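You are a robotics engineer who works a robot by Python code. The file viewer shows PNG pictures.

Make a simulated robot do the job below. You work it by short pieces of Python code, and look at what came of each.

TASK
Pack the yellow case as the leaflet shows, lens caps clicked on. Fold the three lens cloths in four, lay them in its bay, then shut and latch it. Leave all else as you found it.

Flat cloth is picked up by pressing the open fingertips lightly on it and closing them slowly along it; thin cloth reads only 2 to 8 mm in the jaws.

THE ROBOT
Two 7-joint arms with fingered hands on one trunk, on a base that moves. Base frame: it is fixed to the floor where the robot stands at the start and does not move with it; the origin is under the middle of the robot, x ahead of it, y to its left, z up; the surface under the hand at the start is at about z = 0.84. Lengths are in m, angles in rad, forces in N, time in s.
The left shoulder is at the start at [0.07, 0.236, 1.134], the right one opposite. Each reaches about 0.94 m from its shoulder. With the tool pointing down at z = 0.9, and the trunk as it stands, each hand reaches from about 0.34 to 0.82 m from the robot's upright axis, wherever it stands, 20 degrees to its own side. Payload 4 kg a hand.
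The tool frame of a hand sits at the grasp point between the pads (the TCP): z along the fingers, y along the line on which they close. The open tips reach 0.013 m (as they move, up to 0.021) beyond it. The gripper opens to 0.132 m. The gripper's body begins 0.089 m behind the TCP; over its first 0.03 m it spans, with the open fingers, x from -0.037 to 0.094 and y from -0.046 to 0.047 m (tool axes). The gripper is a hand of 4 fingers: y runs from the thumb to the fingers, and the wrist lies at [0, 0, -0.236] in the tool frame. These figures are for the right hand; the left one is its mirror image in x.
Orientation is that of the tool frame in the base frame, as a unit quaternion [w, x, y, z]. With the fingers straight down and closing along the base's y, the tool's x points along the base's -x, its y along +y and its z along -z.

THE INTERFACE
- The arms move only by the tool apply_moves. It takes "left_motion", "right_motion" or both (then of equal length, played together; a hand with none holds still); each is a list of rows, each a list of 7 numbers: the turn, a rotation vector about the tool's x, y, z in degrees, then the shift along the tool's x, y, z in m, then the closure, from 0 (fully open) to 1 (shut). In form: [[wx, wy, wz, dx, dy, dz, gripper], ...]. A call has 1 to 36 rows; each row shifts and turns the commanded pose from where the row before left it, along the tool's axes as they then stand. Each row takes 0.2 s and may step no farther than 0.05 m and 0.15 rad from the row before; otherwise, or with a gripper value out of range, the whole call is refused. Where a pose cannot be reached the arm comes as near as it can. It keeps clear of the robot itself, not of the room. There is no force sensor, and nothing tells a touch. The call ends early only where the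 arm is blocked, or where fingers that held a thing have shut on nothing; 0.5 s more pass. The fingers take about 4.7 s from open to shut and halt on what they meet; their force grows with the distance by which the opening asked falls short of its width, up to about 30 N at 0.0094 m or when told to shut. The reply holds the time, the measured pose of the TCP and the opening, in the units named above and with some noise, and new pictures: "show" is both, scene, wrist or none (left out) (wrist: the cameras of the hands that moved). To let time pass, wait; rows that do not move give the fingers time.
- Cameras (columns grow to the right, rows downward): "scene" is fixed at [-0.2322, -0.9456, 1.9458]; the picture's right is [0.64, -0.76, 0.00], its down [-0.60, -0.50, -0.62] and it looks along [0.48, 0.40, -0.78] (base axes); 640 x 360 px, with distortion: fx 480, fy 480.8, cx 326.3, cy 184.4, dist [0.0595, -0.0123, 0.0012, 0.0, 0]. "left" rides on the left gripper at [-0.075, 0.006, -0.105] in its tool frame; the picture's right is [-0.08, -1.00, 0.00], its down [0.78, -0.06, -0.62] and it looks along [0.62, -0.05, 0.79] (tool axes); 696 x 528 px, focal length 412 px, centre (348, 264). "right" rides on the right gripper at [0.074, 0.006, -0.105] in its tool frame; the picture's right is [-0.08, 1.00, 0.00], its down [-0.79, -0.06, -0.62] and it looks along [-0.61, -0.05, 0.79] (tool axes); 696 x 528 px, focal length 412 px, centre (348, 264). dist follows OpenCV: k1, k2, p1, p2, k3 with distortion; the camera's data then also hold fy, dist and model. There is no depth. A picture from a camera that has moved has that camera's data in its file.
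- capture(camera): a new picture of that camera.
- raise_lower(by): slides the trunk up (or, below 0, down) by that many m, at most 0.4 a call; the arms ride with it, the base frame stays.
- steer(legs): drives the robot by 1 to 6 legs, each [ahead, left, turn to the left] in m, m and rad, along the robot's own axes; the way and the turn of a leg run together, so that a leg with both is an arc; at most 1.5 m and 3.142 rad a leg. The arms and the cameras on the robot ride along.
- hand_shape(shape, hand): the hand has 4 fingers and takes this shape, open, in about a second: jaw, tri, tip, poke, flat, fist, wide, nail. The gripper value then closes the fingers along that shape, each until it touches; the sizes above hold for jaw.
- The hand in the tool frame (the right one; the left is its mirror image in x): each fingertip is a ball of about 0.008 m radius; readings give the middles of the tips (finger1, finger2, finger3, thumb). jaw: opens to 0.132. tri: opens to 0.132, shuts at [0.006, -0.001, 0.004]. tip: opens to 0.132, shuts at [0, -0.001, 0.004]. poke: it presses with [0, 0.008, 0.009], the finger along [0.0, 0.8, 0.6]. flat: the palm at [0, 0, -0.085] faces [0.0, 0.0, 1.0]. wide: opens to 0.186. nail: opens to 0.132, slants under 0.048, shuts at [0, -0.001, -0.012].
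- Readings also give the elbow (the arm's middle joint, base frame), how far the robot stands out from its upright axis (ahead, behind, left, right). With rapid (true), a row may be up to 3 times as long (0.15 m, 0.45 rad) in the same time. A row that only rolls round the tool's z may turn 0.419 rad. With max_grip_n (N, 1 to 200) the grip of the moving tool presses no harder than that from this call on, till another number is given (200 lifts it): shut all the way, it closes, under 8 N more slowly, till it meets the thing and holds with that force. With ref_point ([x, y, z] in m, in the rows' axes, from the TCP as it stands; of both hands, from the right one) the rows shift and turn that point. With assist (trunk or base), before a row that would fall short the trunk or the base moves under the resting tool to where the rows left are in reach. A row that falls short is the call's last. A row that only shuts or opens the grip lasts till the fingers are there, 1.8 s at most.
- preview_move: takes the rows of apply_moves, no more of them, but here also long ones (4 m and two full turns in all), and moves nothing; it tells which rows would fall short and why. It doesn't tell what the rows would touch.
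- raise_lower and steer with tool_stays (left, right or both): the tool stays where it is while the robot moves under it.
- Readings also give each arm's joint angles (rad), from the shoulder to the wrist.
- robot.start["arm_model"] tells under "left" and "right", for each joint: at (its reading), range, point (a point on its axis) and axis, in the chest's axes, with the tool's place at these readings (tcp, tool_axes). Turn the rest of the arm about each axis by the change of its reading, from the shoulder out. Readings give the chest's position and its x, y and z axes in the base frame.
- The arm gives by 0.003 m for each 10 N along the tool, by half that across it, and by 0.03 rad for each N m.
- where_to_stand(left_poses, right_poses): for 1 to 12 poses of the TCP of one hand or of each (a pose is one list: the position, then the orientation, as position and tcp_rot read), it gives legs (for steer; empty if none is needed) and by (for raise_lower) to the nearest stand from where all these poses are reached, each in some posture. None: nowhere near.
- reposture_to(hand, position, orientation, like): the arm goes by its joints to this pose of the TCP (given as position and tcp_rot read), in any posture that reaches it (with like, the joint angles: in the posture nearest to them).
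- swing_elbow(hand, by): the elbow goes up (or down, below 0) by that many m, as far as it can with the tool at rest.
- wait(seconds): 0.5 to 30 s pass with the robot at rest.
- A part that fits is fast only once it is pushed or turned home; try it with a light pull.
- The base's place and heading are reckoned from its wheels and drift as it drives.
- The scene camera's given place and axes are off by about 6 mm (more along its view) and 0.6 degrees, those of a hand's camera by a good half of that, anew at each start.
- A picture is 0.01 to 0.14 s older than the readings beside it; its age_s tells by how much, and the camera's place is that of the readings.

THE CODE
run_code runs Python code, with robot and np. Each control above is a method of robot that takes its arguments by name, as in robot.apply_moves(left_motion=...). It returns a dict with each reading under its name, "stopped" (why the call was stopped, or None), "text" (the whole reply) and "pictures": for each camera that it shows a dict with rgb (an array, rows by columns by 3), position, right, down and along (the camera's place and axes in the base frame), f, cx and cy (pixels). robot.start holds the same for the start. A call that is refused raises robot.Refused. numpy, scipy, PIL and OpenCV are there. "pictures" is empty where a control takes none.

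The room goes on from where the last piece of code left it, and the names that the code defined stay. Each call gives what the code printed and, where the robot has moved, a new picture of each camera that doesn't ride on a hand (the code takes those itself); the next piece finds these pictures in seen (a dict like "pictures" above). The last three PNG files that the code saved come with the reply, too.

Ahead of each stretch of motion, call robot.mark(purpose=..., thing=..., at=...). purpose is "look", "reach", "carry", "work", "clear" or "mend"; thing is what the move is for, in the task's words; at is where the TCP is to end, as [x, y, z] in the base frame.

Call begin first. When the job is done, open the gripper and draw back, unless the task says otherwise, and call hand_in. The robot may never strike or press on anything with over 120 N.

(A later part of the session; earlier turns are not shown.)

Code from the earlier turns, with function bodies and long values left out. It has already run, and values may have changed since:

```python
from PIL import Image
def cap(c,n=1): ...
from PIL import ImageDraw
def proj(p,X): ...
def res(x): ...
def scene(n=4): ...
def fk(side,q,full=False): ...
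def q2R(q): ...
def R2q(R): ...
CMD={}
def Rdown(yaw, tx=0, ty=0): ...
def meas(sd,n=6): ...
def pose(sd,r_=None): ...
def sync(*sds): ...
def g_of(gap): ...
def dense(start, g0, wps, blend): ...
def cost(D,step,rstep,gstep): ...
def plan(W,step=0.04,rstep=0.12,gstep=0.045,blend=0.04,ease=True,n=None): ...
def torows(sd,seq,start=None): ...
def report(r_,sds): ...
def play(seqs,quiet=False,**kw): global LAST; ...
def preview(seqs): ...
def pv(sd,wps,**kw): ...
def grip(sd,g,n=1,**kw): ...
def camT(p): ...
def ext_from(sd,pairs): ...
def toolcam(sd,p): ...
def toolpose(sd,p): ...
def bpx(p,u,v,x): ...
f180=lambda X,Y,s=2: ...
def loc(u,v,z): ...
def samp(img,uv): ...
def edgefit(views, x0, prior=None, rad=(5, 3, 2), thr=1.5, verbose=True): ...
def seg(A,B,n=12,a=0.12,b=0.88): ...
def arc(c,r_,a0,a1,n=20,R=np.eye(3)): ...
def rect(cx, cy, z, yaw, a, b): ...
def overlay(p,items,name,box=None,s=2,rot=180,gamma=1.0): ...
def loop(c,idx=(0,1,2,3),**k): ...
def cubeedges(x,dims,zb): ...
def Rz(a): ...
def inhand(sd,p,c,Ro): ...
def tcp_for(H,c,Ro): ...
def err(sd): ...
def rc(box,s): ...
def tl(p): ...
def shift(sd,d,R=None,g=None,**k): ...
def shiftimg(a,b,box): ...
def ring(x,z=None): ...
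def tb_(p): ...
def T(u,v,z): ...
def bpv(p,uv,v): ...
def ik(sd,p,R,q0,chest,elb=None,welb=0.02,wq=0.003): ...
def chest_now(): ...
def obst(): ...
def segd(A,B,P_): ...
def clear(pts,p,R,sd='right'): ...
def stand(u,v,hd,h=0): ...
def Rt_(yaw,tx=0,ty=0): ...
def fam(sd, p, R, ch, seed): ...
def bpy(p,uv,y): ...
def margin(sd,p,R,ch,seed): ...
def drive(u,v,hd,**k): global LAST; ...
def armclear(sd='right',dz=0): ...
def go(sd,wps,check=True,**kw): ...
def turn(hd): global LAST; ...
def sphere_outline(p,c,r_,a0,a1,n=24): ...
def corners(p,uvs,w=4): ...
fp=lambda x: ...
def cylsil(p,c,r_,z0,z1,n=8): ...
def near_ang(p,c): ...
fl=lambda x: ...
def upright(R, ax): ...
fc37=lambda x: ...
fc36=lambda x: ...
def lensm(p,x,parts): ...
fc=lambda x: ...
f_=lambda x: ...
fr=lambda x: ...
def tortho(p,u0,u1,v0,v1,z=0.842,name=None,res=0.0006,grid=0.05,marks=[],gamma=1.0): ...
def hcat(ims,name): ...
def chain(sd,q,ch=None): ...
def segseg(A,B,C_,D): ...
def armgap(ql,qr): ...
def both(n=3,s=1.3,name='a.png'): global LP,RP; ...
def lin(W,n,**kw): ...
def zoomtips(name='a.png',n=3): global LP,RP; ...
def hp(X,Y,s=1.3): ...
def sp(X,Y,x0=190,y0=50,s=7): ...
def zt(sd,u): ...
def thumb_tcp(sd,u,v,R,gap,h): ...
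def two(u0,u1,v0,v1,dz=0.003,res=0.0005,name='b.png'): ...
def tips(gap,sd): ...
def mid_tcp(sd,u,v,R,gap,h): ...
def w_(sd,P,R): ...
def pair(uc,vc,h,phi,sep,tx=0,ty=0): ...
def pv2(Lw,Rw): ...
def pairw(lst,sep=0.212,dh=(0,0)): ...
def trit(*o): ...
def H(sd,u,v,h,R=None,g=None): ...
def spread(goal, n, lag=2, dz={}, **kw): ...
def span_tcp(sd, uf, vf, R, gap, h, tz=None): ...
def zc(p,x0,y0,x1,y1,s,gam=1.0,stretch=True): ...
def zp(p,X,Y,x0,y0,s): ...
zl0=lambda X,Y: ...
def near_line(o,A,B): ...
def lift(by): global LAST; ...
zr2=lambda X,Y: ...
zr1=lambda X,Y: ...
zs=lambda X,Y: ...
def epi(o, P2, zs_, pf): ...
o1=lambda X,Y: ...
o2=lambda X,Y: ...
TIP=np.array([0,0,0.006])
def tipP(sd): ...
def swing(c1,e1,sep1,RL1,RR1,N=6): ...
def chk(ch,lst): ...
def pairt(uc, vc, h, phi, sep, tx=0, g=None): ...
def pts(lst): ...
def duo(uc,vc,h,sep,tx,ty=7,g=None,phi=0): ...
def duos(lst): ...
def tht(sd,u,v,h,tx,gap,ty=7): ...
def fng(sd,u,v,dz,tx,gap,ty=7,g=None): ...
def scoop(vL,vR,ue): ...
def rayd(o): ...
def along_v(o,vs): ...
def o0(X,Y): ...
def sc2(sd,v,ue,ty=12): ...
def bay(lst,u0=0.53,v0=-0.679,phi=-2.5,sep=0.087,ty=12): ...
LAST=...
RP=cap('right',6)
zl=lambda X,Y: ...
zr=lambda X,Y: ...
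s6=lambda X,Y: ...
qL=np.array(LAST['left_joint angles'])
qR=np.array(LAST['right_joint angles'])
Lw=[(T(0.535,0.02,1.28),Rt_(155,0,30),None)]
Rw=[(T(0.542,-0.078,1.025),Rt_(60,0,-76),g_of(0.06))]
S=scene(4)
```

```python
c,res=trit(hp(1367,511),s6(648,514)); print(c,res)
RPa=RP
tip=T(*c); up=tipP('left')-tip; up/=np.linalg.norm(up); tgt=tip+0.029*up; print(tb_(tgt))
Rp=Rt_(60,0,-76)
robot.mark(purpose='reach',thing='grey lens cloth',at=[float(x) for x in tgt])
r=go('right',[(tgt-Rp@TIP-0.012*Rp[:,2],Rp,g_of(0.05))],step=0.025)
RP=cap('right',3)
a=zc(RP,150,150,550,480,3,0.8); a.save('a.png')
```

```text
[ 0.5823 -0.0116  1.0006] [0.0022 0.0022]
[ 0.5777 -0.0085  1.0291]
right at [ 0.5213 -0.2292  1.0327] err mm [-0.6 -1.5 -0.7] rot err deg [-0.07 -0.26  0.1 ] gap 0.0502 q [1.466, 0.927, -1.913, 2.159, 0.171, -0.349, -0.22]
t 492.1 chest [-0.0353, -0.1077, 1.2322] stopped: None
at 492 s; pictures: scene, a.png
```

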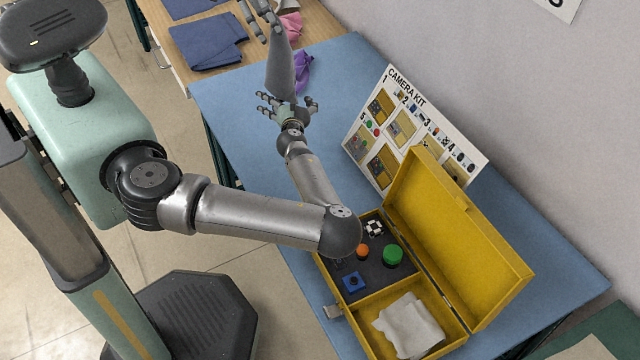

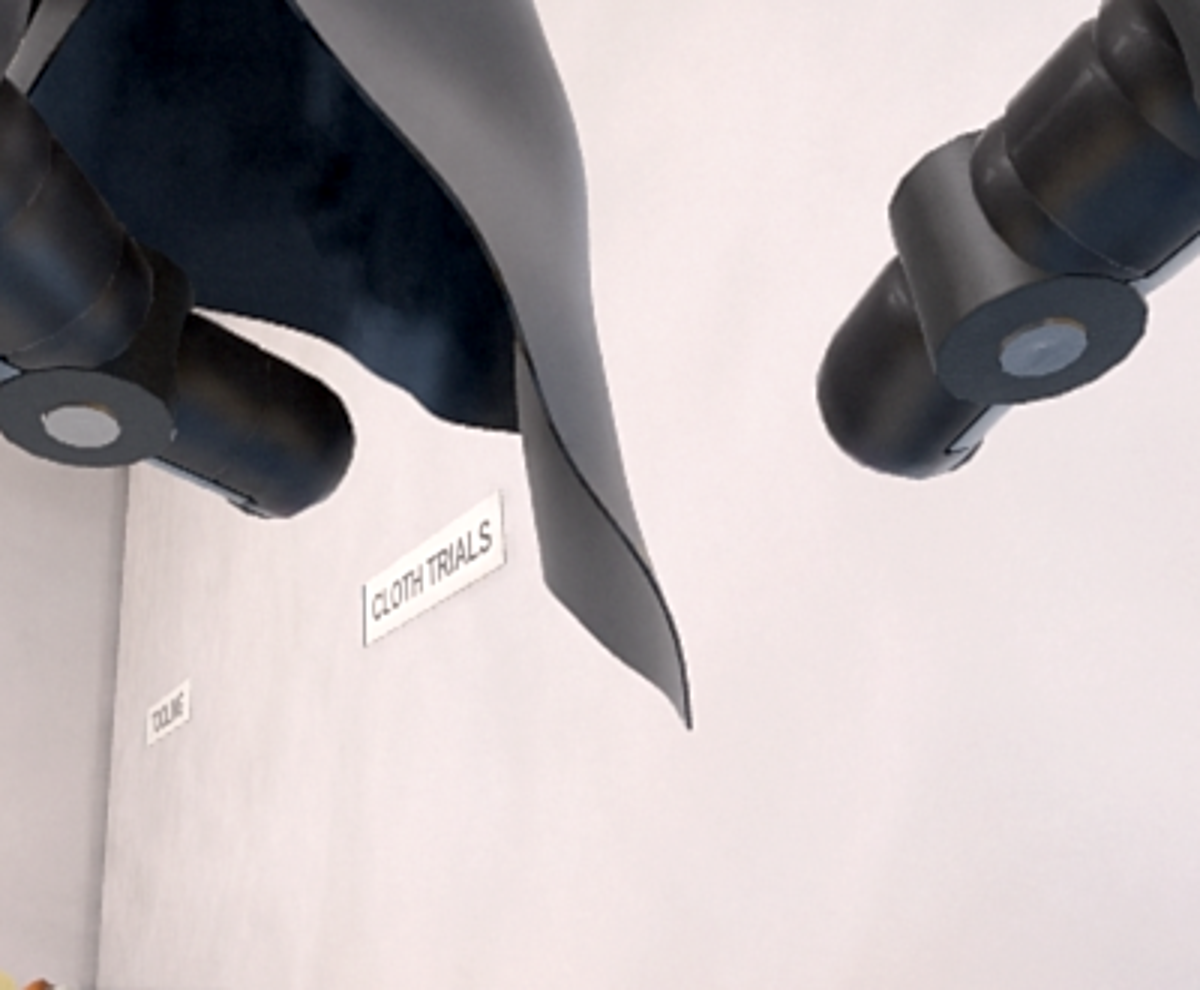

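```python
oa=lambda X,Y:(RPa,)+tuple(f180(X-904,Y,1.3))
c2,res=trit(oa(1367,511),zp(RP,690,729,150,150,3)); print(c2,res)
c3,res=trit(oa(1325,467),zp(RP,547,582,150,150,3)); print(c3,res)
p,R=pose('right'); print('tool coords',R.T@(T(*c2)-p),R.T@(T(*c3)-p),R.T@(T(*c)-p), 'up',R.T@up)
```

```text
[ 0.5719 -0.0317  0.9979] [0.0001 0.0001]
[ 0.5605 -0.027   1.0121] [0.0003 0.0003]
tool coords [ 0.0348 -0.0059  0.0042] [ 0.0214  0.0063 -0.0007] [ 0.0268 -0.0049  0.0255] up [-0.9562  0.1943 -0.219 ]
at 492 s; pictures: none, as the robot has not moved
```

```python
S=scene(6)
x0,y0,s=240,70,12
im=Image.fromarray(S['rgb']).crop((x0,y0,x0+90,y0+70)).resize((90*s,70*s),Image.BICUBIC); d=ImageDraw.Draw(im)
p,R=pose('right')
for t in LAST['right_fingertips']:
    uv=proj(S,p+R@np.array(t)); X=(uv[0]-x0+.5)*s; Y=(uv[1]-y0+.5)*s; d.ellipse([X-6,Y-6,X+6,Y+6],outline=(255,0,0),width=2); print(X,Y)
for cc,col in ((c,(0,255,0)),(c2,(0,0,255))):
    uv=proj(S,T(*cc)); X=(uv[0]-x0+.5)*s; Y=(uv[1]-y0+.5)*s; d.ellipse([X-6,Y-6,X+6,Y+6],outline=col,width=2)
im.save('b.png')
```

```text
250.46620402466078 479.31950574889845
538.4451465569648 365.84176512653255
235.48643260940025 297.6387833575804
827.7504989274537 375.86858462316536
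at 492 s; pictures: b.png
```

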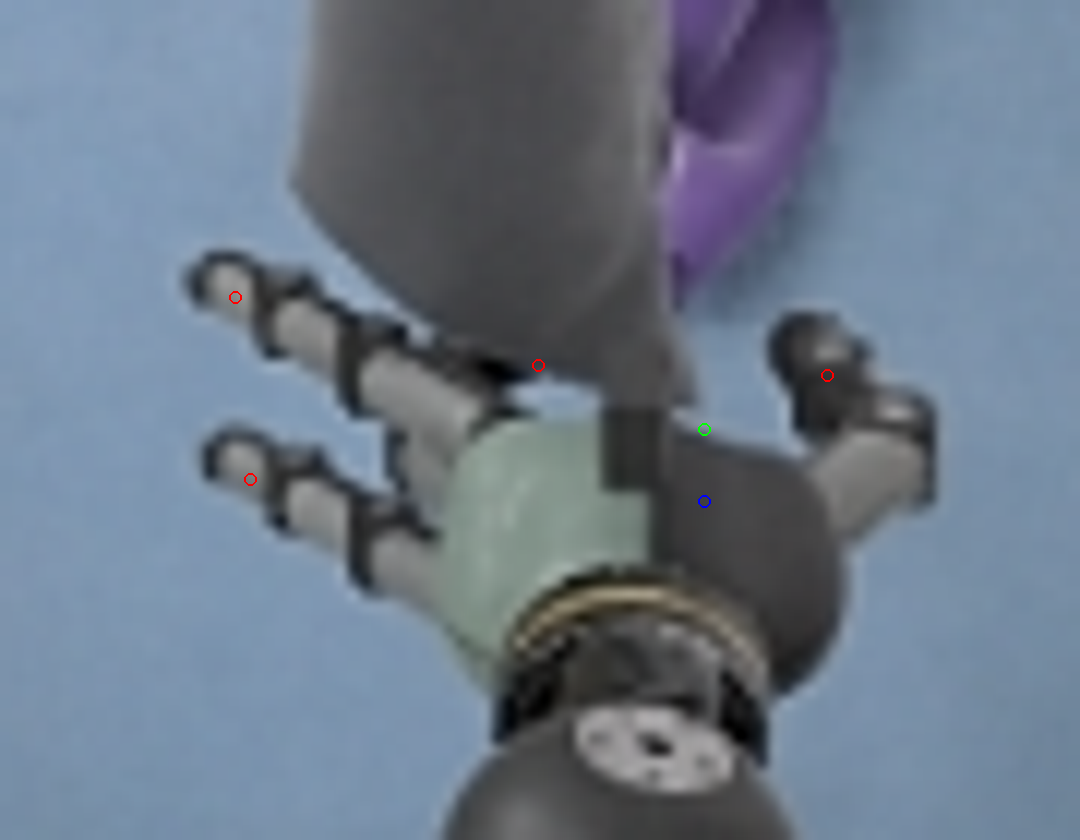

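```python
p,R=CMD['right']
r=lin({'right':(p+0.005*R[:,2],R,g_of(0.035))},3,quiet=True,max_grip_n=10)
r=grip('right',1.0,1,max_grip_n=10,quiet=True); r=grip('right',1.0,2,max_grip_n=10)
RP=cap('right',3)
a=zc(RP,150,150,550,480,3,0.8); a.save('a.png')
```

```text
right at [ 0.525  -0.226   1.0319] err mm [-0.7 -1.3 -0.3] rot err deg [-0.07 -0.26  0.1 ] gap 0.0 q [1.464, 0.913, -1.909, 2.147, 0.169, -0.353, -0.218]
t 496.3 chest [-0.0353, -0.1077, 1.2322] stopped: None
at 496 s; pictures: scene, a.png
```

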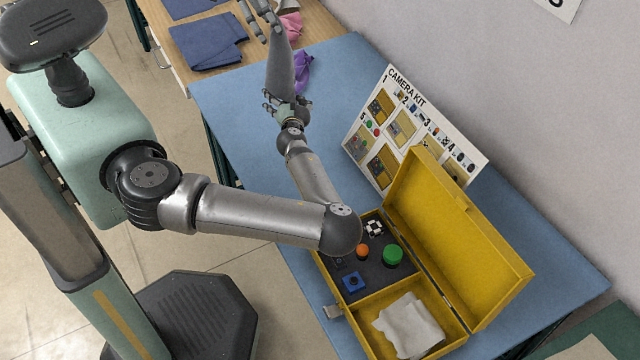

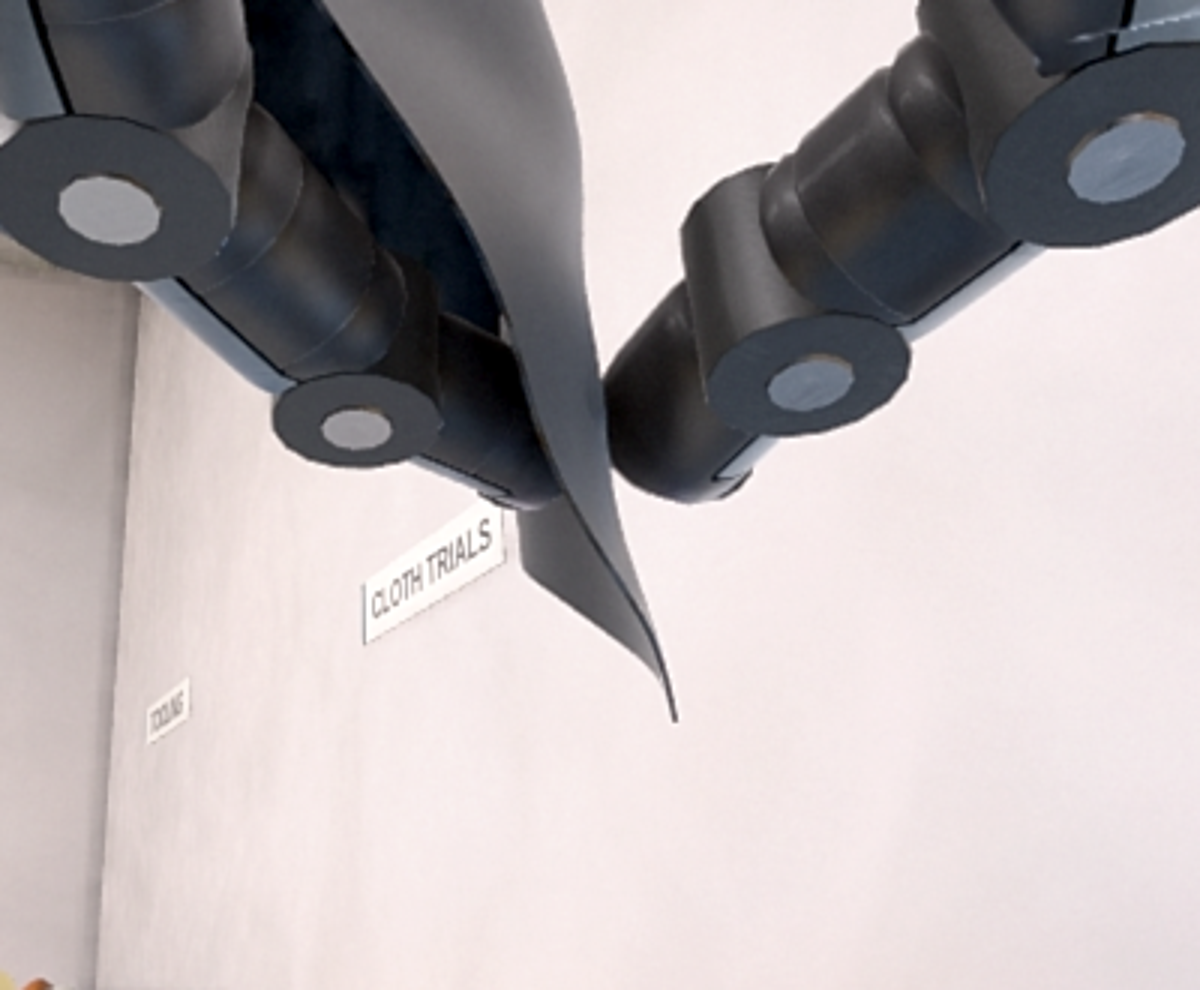

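```python
robot.mark(purpose='carry',thing='grey lens cloth',at=[float(x) for x in T(0.51,-0.06,1.25)])
Lw=[(T(0.525,0.10,1.22),Rt_(125,0,50),None),(T(0.51,0.14,1.12),Rt_(102,0,68),None)]
Rw=[(T(0.55,-0.085,1.10),Rt_(75,3,-60),None),(T(0.51,-0.06,1.24),Rt_(90,8,-38),None)]
r=go(None,(Lw,Rw),step=0.035,quiet=True)
Lw=[(T(0.51,0.14,1.10),Rt_(102,0,72),g_of(0.025)),(T(0.50,0.13,1.03),Rt_(102,0,76),g_of(0.07))]
Rw=[(T(0.51,-0.06,1.245),Rt_(90,8,-38),None),(T(0.51,-0.06,1.25),Rt_(90,8,-35),None)]
r=go(None,(Lw,Rw),step=0.03)
LAST=robot.wait(seconds=0.6)
both(3,1.3,'a.png')
S=scene(4); Image.fromarray(S['rgb']).crop((190,20,370,200)).resize((1080,1080),Image.BICUBIC).save('b.png')
```

```text
left at [ 0.5138 -0.0598  1.03  ] err mm [ 0.6 -0.2  0. ] rot err deg [0.02 0.11 0.09] gap 0.069 q [1.621, 1.208, -1.991, 1.784, -0.101, 0.885, -0.417]
right at [ 0.4525 -0.2419  1.2499] err mm [-1.3 -1.5 -0.1] rot err deg [ 0.06 -0.13 -0.13] gap 0.0 q [2.351, 0.703, -1.735, 1.911, -0.97, 0.571, 0.138]
t 503.4 chest [-0.0353, -0.1062, 1.2324] stopped: None
at 509 s; pictures: scene, a.png, b.png
```

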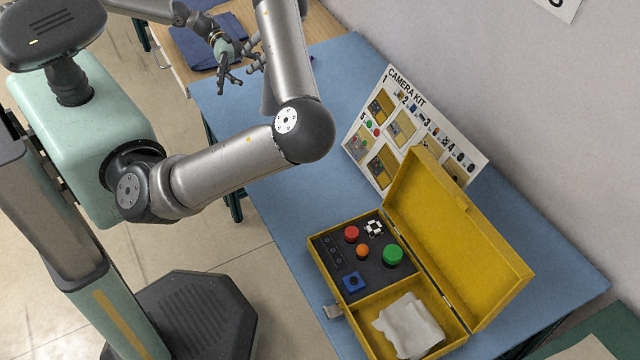

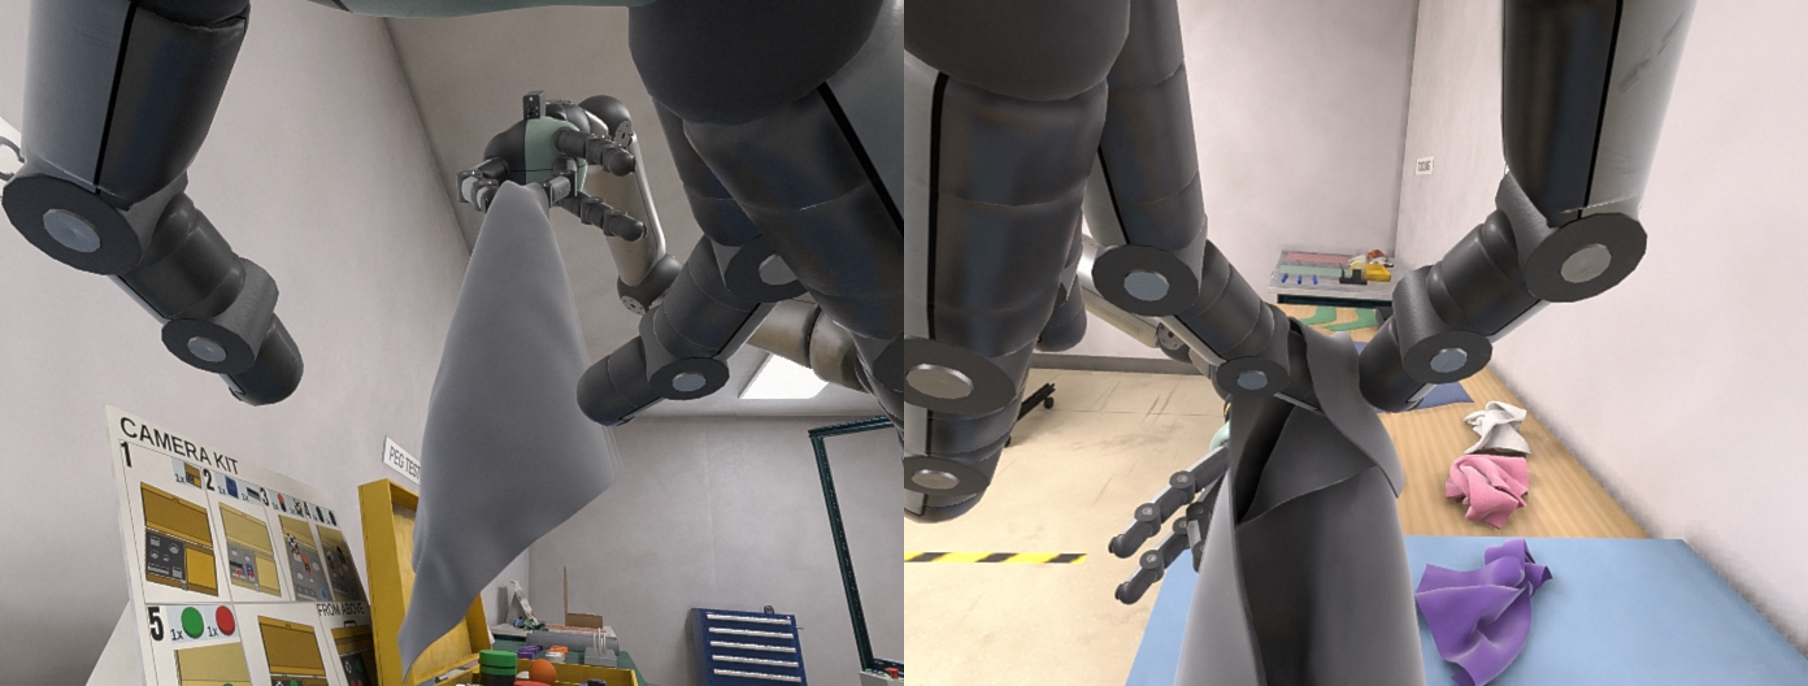

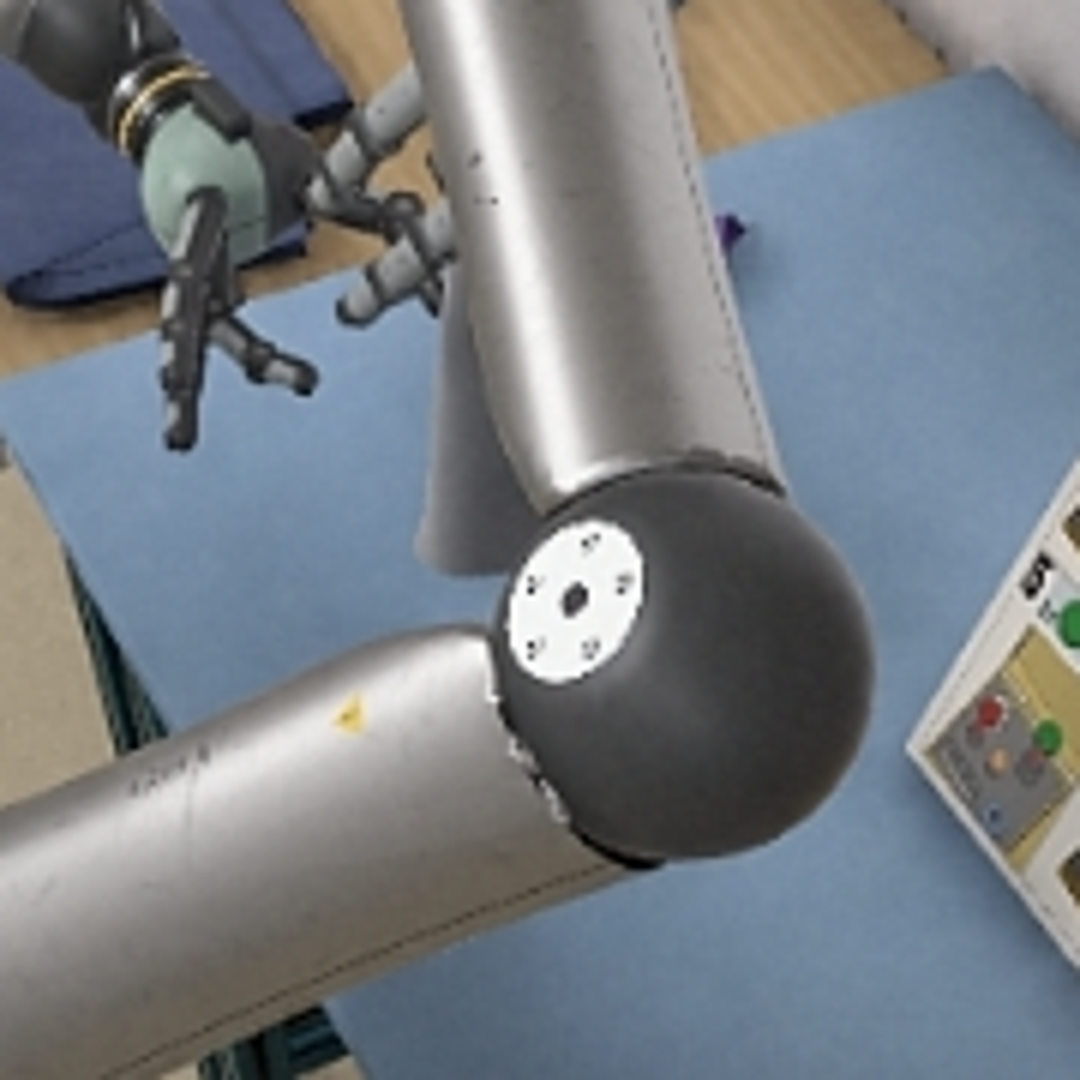

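```python
LP=cap('left',4);RP=cap('right',4)
hcat([zc(LP,250,100,520,528,2.6,0.7),zc(RP,180,200,450,528,3.4,0.55)],'a.png')
```

```text
at 509 s; pictures: a.png
```

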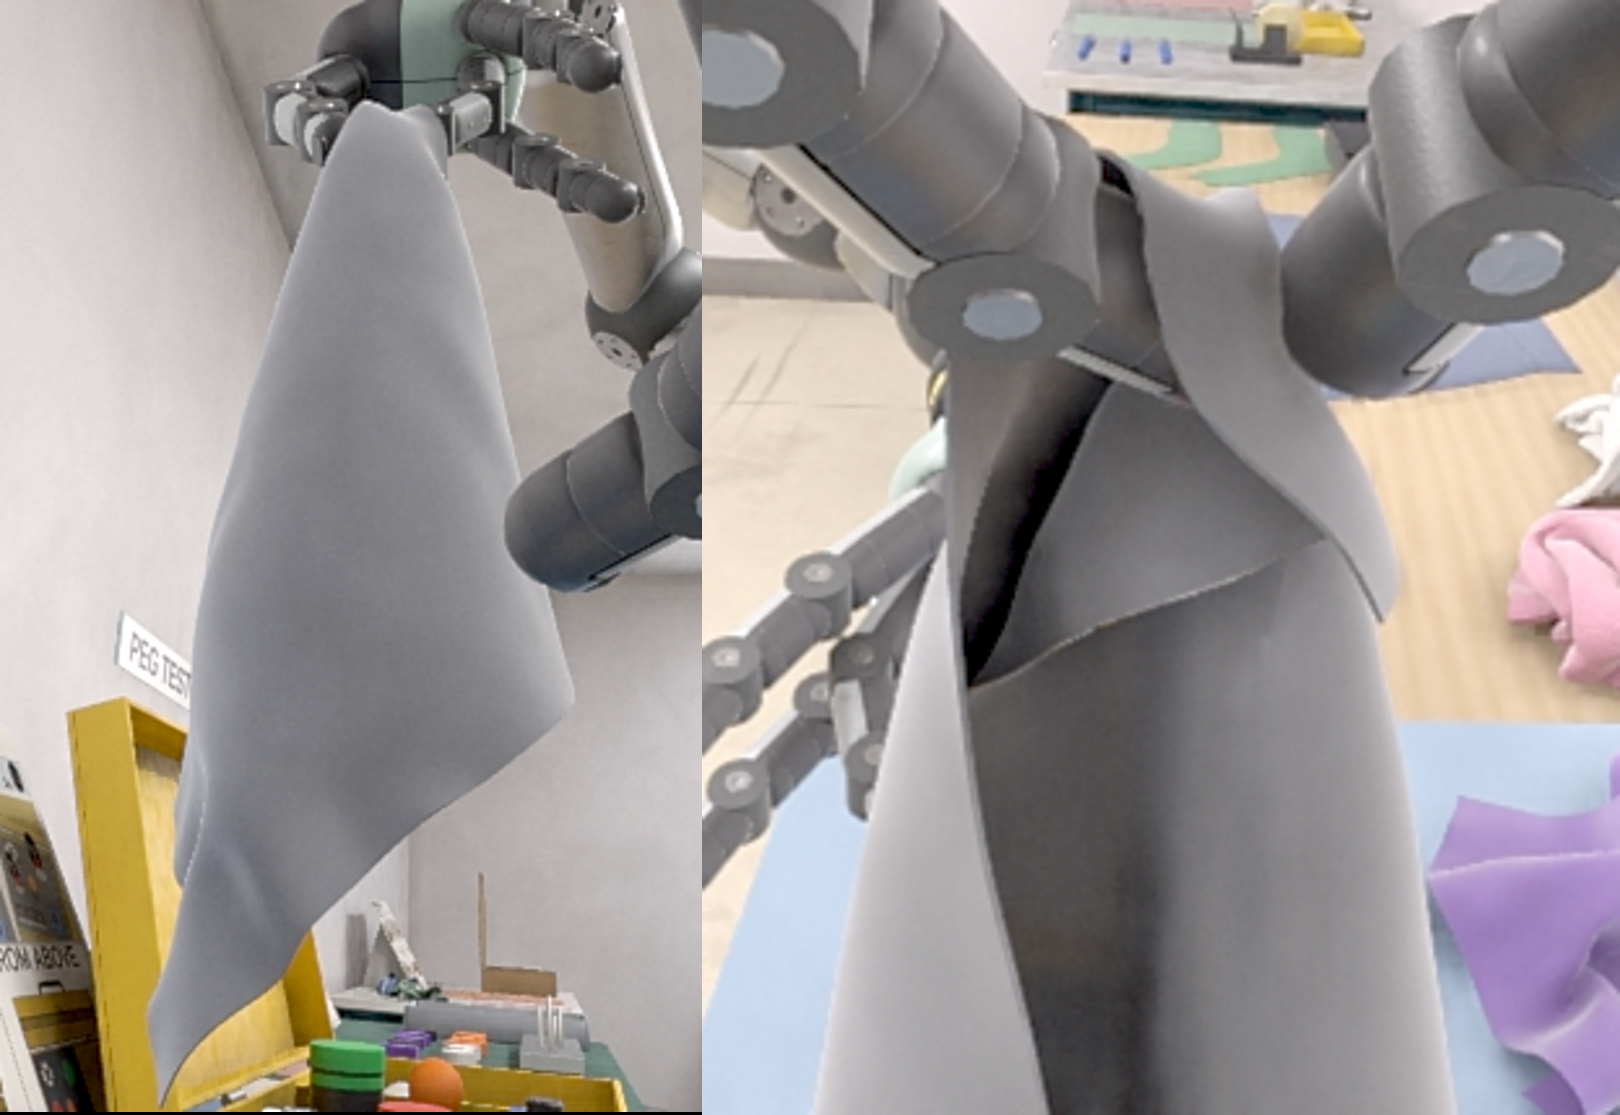

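```python
qL=np.array(LAST['left_joint angles']); qR=np.array(LAST['right_joint angles']); ch=chest_now()
for p_,o_ in [((0.62,-0.03,1.25),(160,0,35)),((0.62,-0.03,1.25),(160,0,50)),((0.62,-0.05,1.25),(150,10,45)),((0.60,-0.08,1.25),(135,15,40)),((0.62,-0.03,1.25),(180,0,50))]:
    m=margin('right',T(*p_),Rt_(*o_),ch,qR); print('R',p_,o_,round(m[0],2),np.round(m[1],2))
for p_,o_ in [((0.52,0.03,1.02),(150,0,76)),((0.58,-0.02,1.02),(150,0,76)),((0.52,0.03,1.02),(135,0,76)),((0.56,-0.05,1.02),(135,0,76)),((0.56,0.0,1.02),(170,0,76))]:
    m=margin('left',T(*p_),Rt_(*o_),ch,qL); print('L',p_,o_,round(m[0],2),np.round(m[1],2))
```

```text
R (0.62, -0.03, 1.25) (160, 0, 35) 0.19 [ 2.61 -0.21 -2.27  1.33 -1.22  0.62 -1.33]
R (0.62, -0.03, 1.25) (160, 0, 50) -1.41 [ 1.74 -1.03 -2.42 -0.94 -1.69  0.05 -2.61]
R (0.62, -0.05, 1.25) (150, 10, 45) 0.25 [ 2.66 -0.14 -2.22  1.56 -1.21  0.37 -1.  ]
R (0.6, -0.08, 1.25) (135, 15, 40) 0.22 [ 2.7  -0.13 -2.24  1.59 -1.24  0.48 -0.79]
R (0.62, -0.03, 1.25) (180, 0, 50) -1.69 [ 1.63 -1.03 -2.53 -1.22 -1.65  0.32 -3.06]
L (0.52, 0.03, 1.02) (150, 0, 76) 0.14 [ 1.52  1.05 -2.17  2.37  0.47 -0.59 -0.4 ]
L (0.58, -0.02, 1.02) (150, 0, 76) 0.32 [ 1.6   0.79 -2.17  2.19  0.42 -0.68 -0.2 ]
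L (0.52, 0.03, 1.02) (135, 0, 76) 0.26 [ 1.62  1.13 -2.17  2.26  0.26 -0.18 -0.29]
L (0.56, -0.05, 1.02) (135, 0, 76) 0.37 [ 1.63  0.82 -2.17  2.15  0.33 -0.36 -0.19]
L (0.56, 0.0, 1.02) (170, 0, 76) 0.24 [ 1.04  0.66 -1.78  2.27  1.08 -1.08 -1.07]
at 509 s; pictures: none, as the robot has not moved
```

```python
robot.mark(purpose='reach',thing='grey lens cloth',at=[float(x) for x in T(0.50,0.06,1.02)])
Lw=[(T(0.50,0.11,1.025),Rt_(118,0,76),None),(T(0.495,0.07,1.02),Rt_(133,0,76),None)]
Rw=[(T(0.56,-0.055,1.245),Rt_(120,8,0),None),(T(0.61,-0.05,1.24),Rt_(150,5,40),None)]
r=go(None,(Lw,Rw),step=0.03,rstep=0.12)
LAST=robot.wait(seconds=0.8)
both(3,1.3,'a.png')
S=scene(4); Image.fromarray(S['rgb']).crop((190,20,370,200)).resize((1080,1080),Image.BICUBIC).save('b.png')
```

```text
left at [ 0.4868 -0.114   1.0198] err mm [-0.  -0.3 -0.2] rot err deg [0.03 0.33 0.06] gap 0.069 q [1.457, 1.312, -1.981, 2.271, 0.143, -0.01, -0.361]
right at [ 0.5493 -0.2682  1.2401] err mm [-1.3 -1.   0.1] rot err deg [ 0.14  0.11 -0.15] gap 0.0 q [2.649, -0.178, -2.248, 1.496, -1.227, 0.504, -1.065]
t 512.9 chest [-0.0354, -0.1049, 1.233] stopped: None
at 516 s; pictures: scene, a.png, b.png
```

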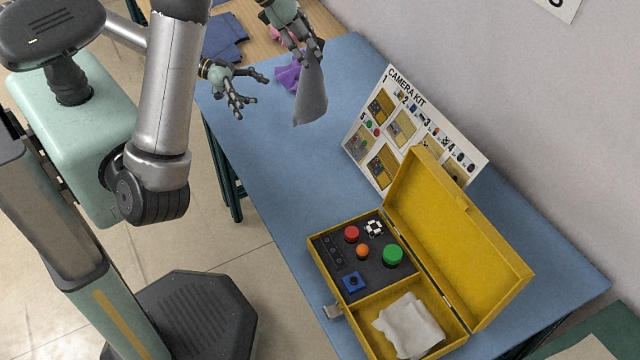

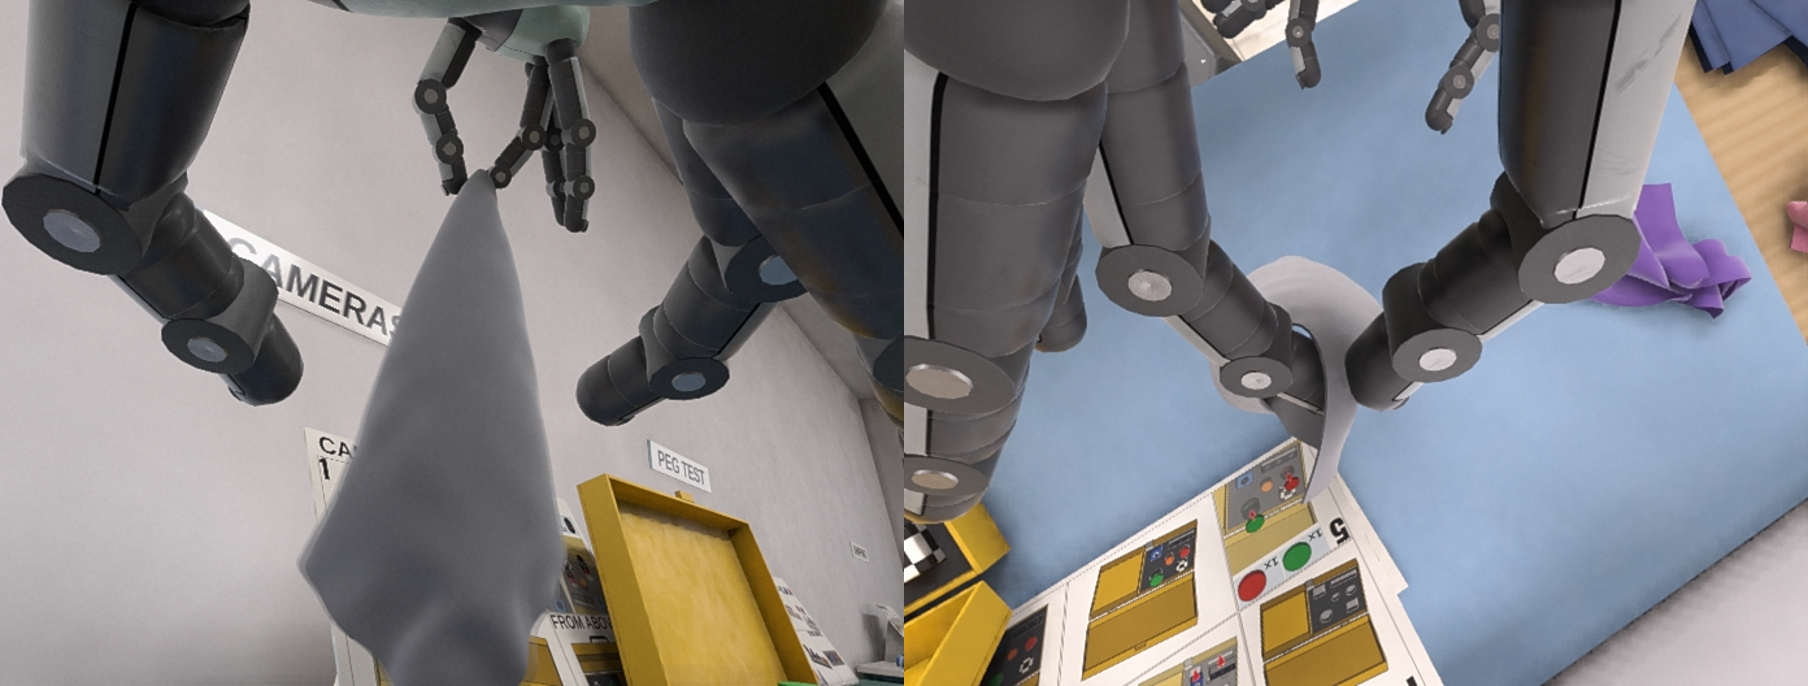

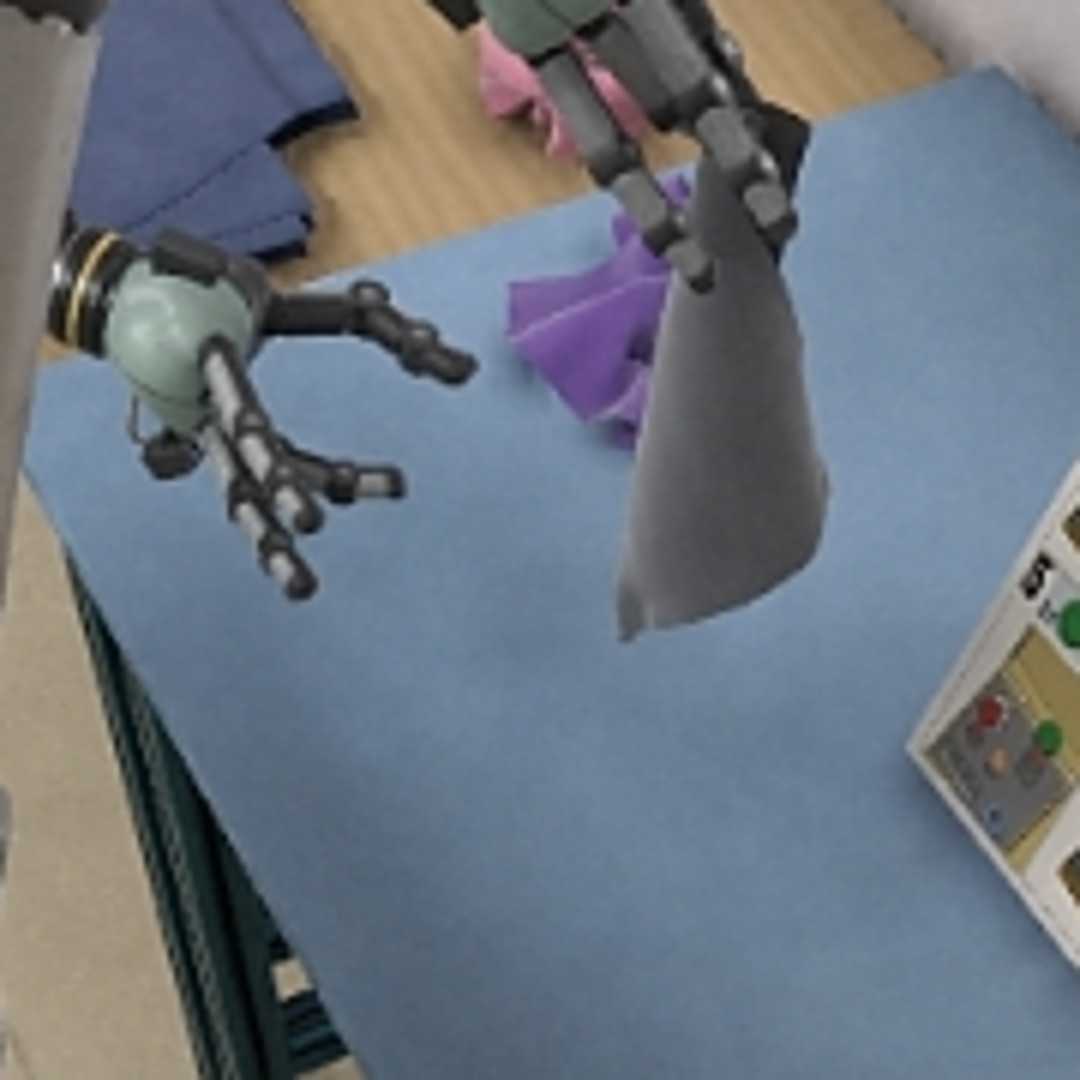

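```python
robot.mark(purpose='work',thing='grey lens cloth',at=[float(x) for x in T(0.59,-0.04,1.245)])
Rw=[(T(0.60,-0.05,1.24),Rt_(90,15,5),None),(T(0.595,-0.045,1.243),Rt_(30,5,-18),None),(T(0.59,-0.04,1.245),Rt_(-25,-10,-18),None)]
r=go('right',Rw,step=0.03,rstep=0.14)
LAST=robot.wait(seconds=1.0)
both(3,1.3,'a.png')
S=scene(4); Image.fromarray(S['rgb']).crop((190,20,370,200)).resize((1080,1080),Image.BICUBIC).save('b.png')
```

```text
right at [ 0.5348 -0.2524  1.2449] err mm [-0.8 -1.7 -0.1] rot err deg [-0.23 -0.06 -0.08] gap 0.0 q [2.529, 0.073, -2.059, 1.417, -1.264, 0.642, 1.873]
t 520.9 chest [-0.0351, -0.1059, 1.2322] stopped: None
at 522 s; pictures: scene, a.png, b.png
```

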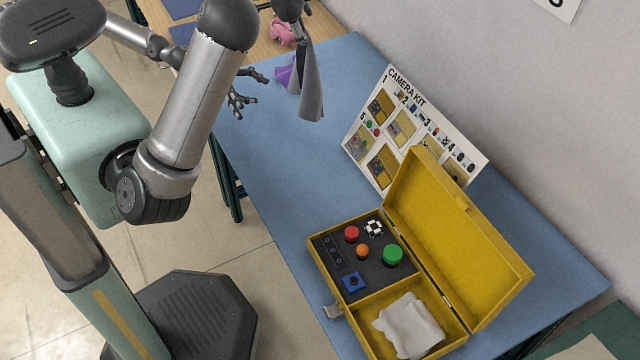

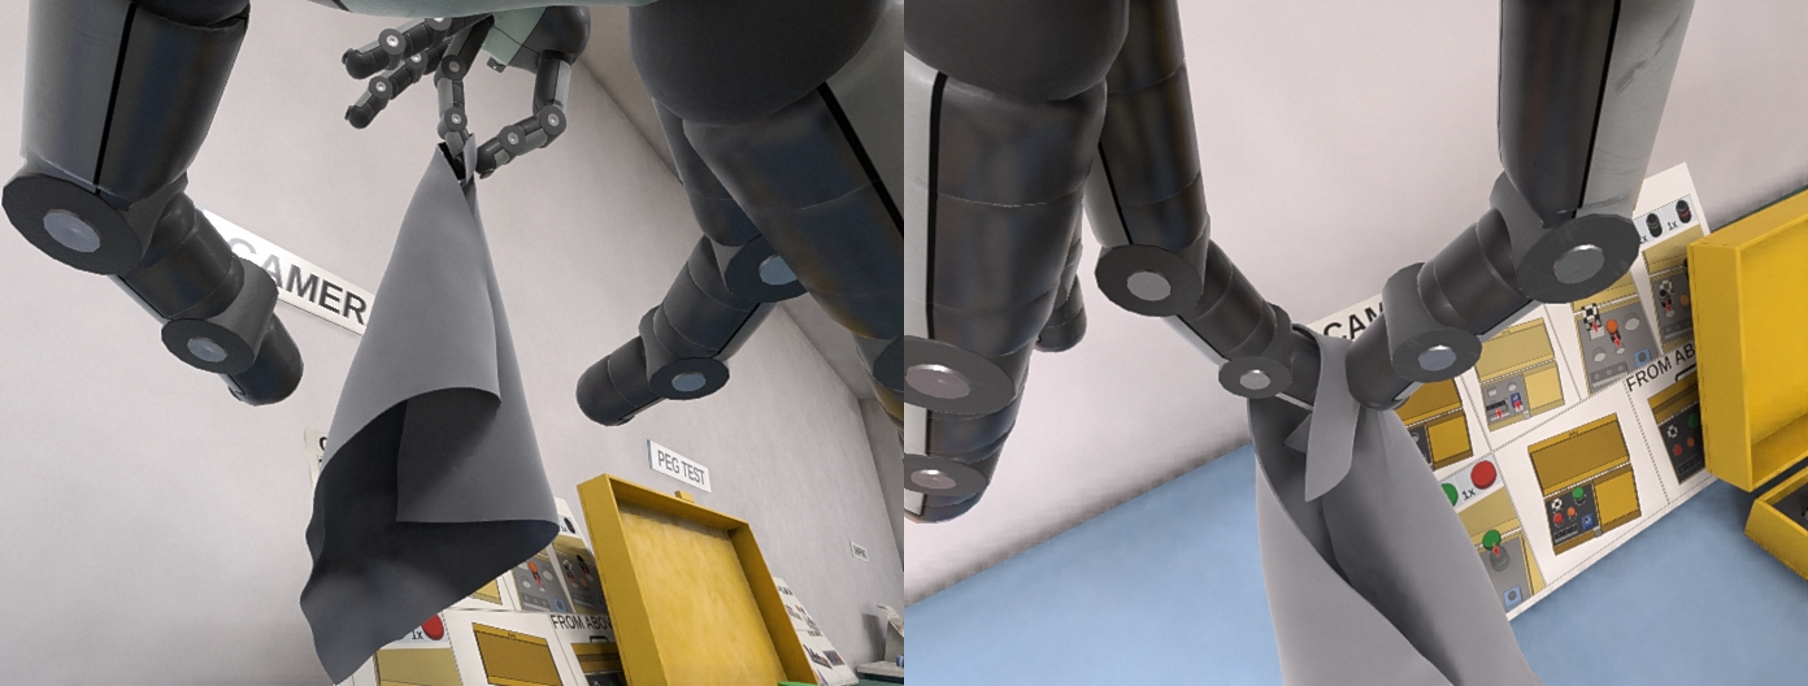

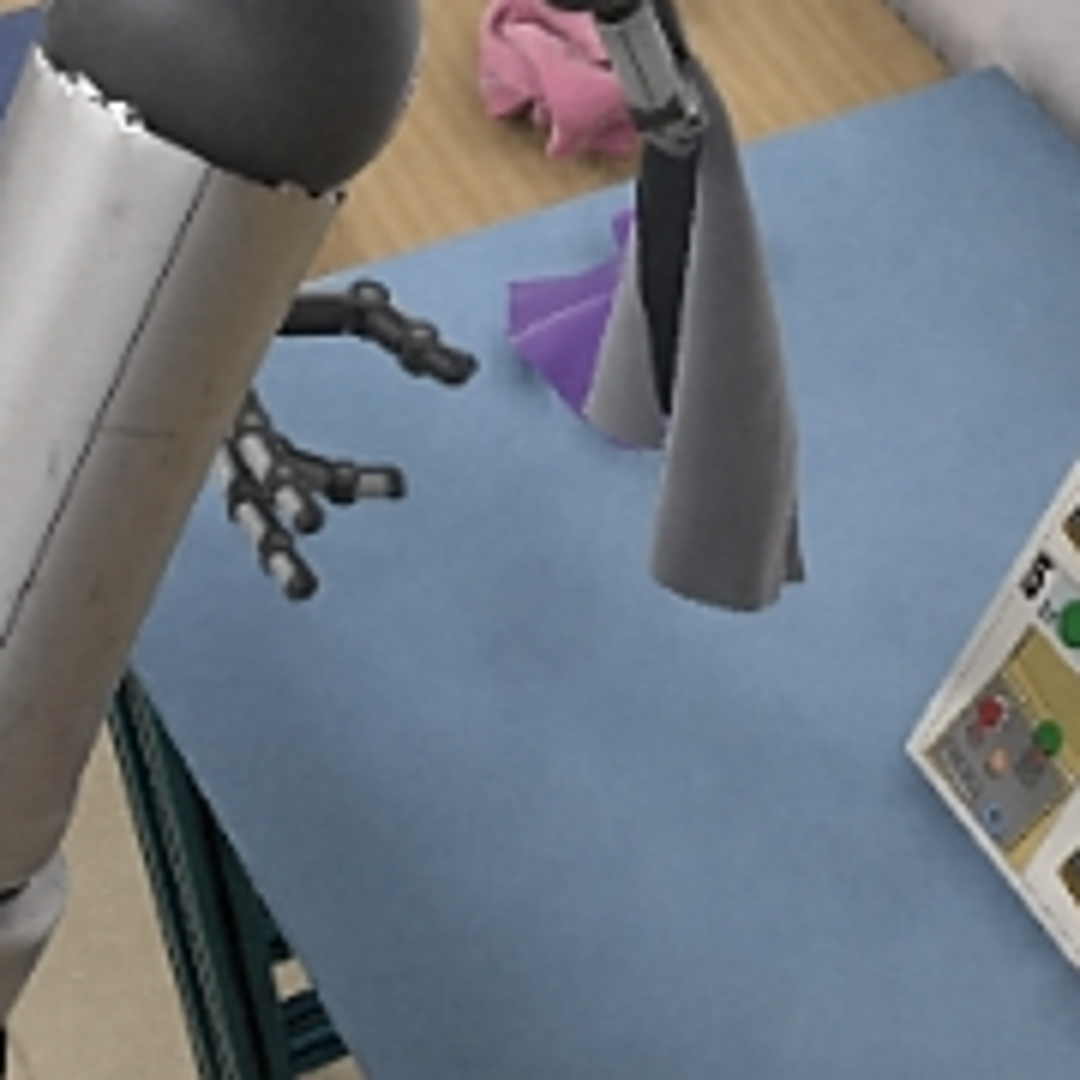

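```python
def s6c(X,Y): 
    o=sp(X,Y,190,20,6); return (o[0],o[1]+1.7,o[2]+1.9)
A_=tipP('right'); print(tb_(A_))
c_,d_=rayd(hp(501,400))
for t in np.arange(0.16,0.27,0.01):
    P_=c_+t*d_; uv=proj(S,P_); print(round(t,2),np.round(tb_(P_),3),round(np.linalg.norm(P_-A_),3),np.round([(uv[0]-1.7-190+.5)*6,(uv[1]-1.9-20+.5)*6]))
for X,Y in [(470,387),(430,392),(400,402),(360,425)]:
    print((X,Y),trit(hp(X,Y),s6c(585,412)),trit(hp(X,Y),s6c(620,442)))
print('right roll',trit(hp(558,522),s6c(655,575)),trit(hp(558,522),s6c(760,608)))
print('bottom',trit(hp(335,686),s6c(803,580)))
print(LAST["left joints allow a turn about the tool's z of"],LAST["right joints allow a turn about the tool's z of"])
```

```text
[ 0.5921 -0.0399  1.2394]
0.16 [0.507 0.038 1.023] 0.245 [453. 456.]
0.17 [0.513 0.031 1.026] 0.238 [471. 456.]
0.18 [0.519 0.023 1.029] 0.231 [489. 456.]
0.19 [0.525 0.016 1.032] 0.225 [506. 456.]
0.2 [0.531 0.009 1.035] 0.218 [524. 456.]
0.21 [0.537 0.001 1.039] 0.212 [542. 456.]
0.22 [ 0.543 -0.006  1.042] 0.206 [560. 456.]
0.23 [ 0.549 -0.013  1.045] 0.201 [579. 456.]
0.24 [ 0.555 -0.02   1.048] 0.196 [597. 456.]
0.25 [ 0.562 -0.028  1.051] 0.191 [615. 456.]
0.26 [ 0.568 -0.035  1.054] 0.187 [634. 456.]
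0.27 [ 0.574 -0.042  1.058] 0.183 [653. 456.]
(470, 387) (array([ 0.5596, -0.0008,  1.0527]), array([0.0041, 0.0041])) (array([ 0.569 , -0.0171,  1.0529]), array([0.0033, 0.0033]))
(430, 392) (array([0.5659, 0.0133, 1.0442]), array([0.0006, 0.0006])) (array([ 0.5758, -0.0019,  1.0436]), array([0.0071, 0.0071]))
(400, 402) (array([0.5705, 0.0237, 1.0365]), array([0.0007, 0.0007])) (array([0.5807, 0.0091, 1.0353]), array([0.0087, 0.0087]))
(360, 425) (array([0.5765, 0.0369, 1.0244]), array([0.0008, 0.0008])) (array([0.5873, 0.0231, 1.0222]), array([0.0089, 0.0089]))
right roll (array([ 0.5598, -0.0668,  1.0049]), array([0.0034, 0.0034])) (array([ 0.5906, -0.114 ,  1.0107]), array([0.0026, 0.0026]))
bottom (array([ 0.6629, -0.0288,  0.9248]), array([0.0028, 0.0028]))
Traceback (most recent call last):
  File "code227", line 11, in <module>
    print(LAST["left joints allow a turn about the tool's z of"],LAST["right joints allow a turn about the tool's z of"])
          ~~~~^^^^^^^^^^^^^^^^^^^^^^^^^^^^^^^^^^^^^^^^^^^^^^^^^^
KeyError: "left joints allow a turn about the tool's z of"
at 522 s; pictures: none, as the robot has not moved
```

```python
LPa=LP
Rp=Rt_(133,0,76); tgt=T(0.584,-0.005,1.068)
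robot.mark(purpose='reach',thing='grey lens cloth',at=[float(x) for x in tgt])
r=go('left',[(tgt-Rp@TIP-0.045*Rp[:,2],Rp,g_of(0.085))],step=0.025)
both(3,1.3,'a.png')
```

```text
left at [ 0.5247 -0.1711  1.0799] err mm [ 0.4 -1.2 -0.4] rot err deg [-0.04  0.38 -0.  ] gap 0.0829 q [1.595, 1.143, -1.892, 2.206, 0.026, -0.106, -0.152]
t 524.2 chest [-0.035, -0.1058, 1.2337] stopped: None
at 524 s; pictures: scene, a.png
```

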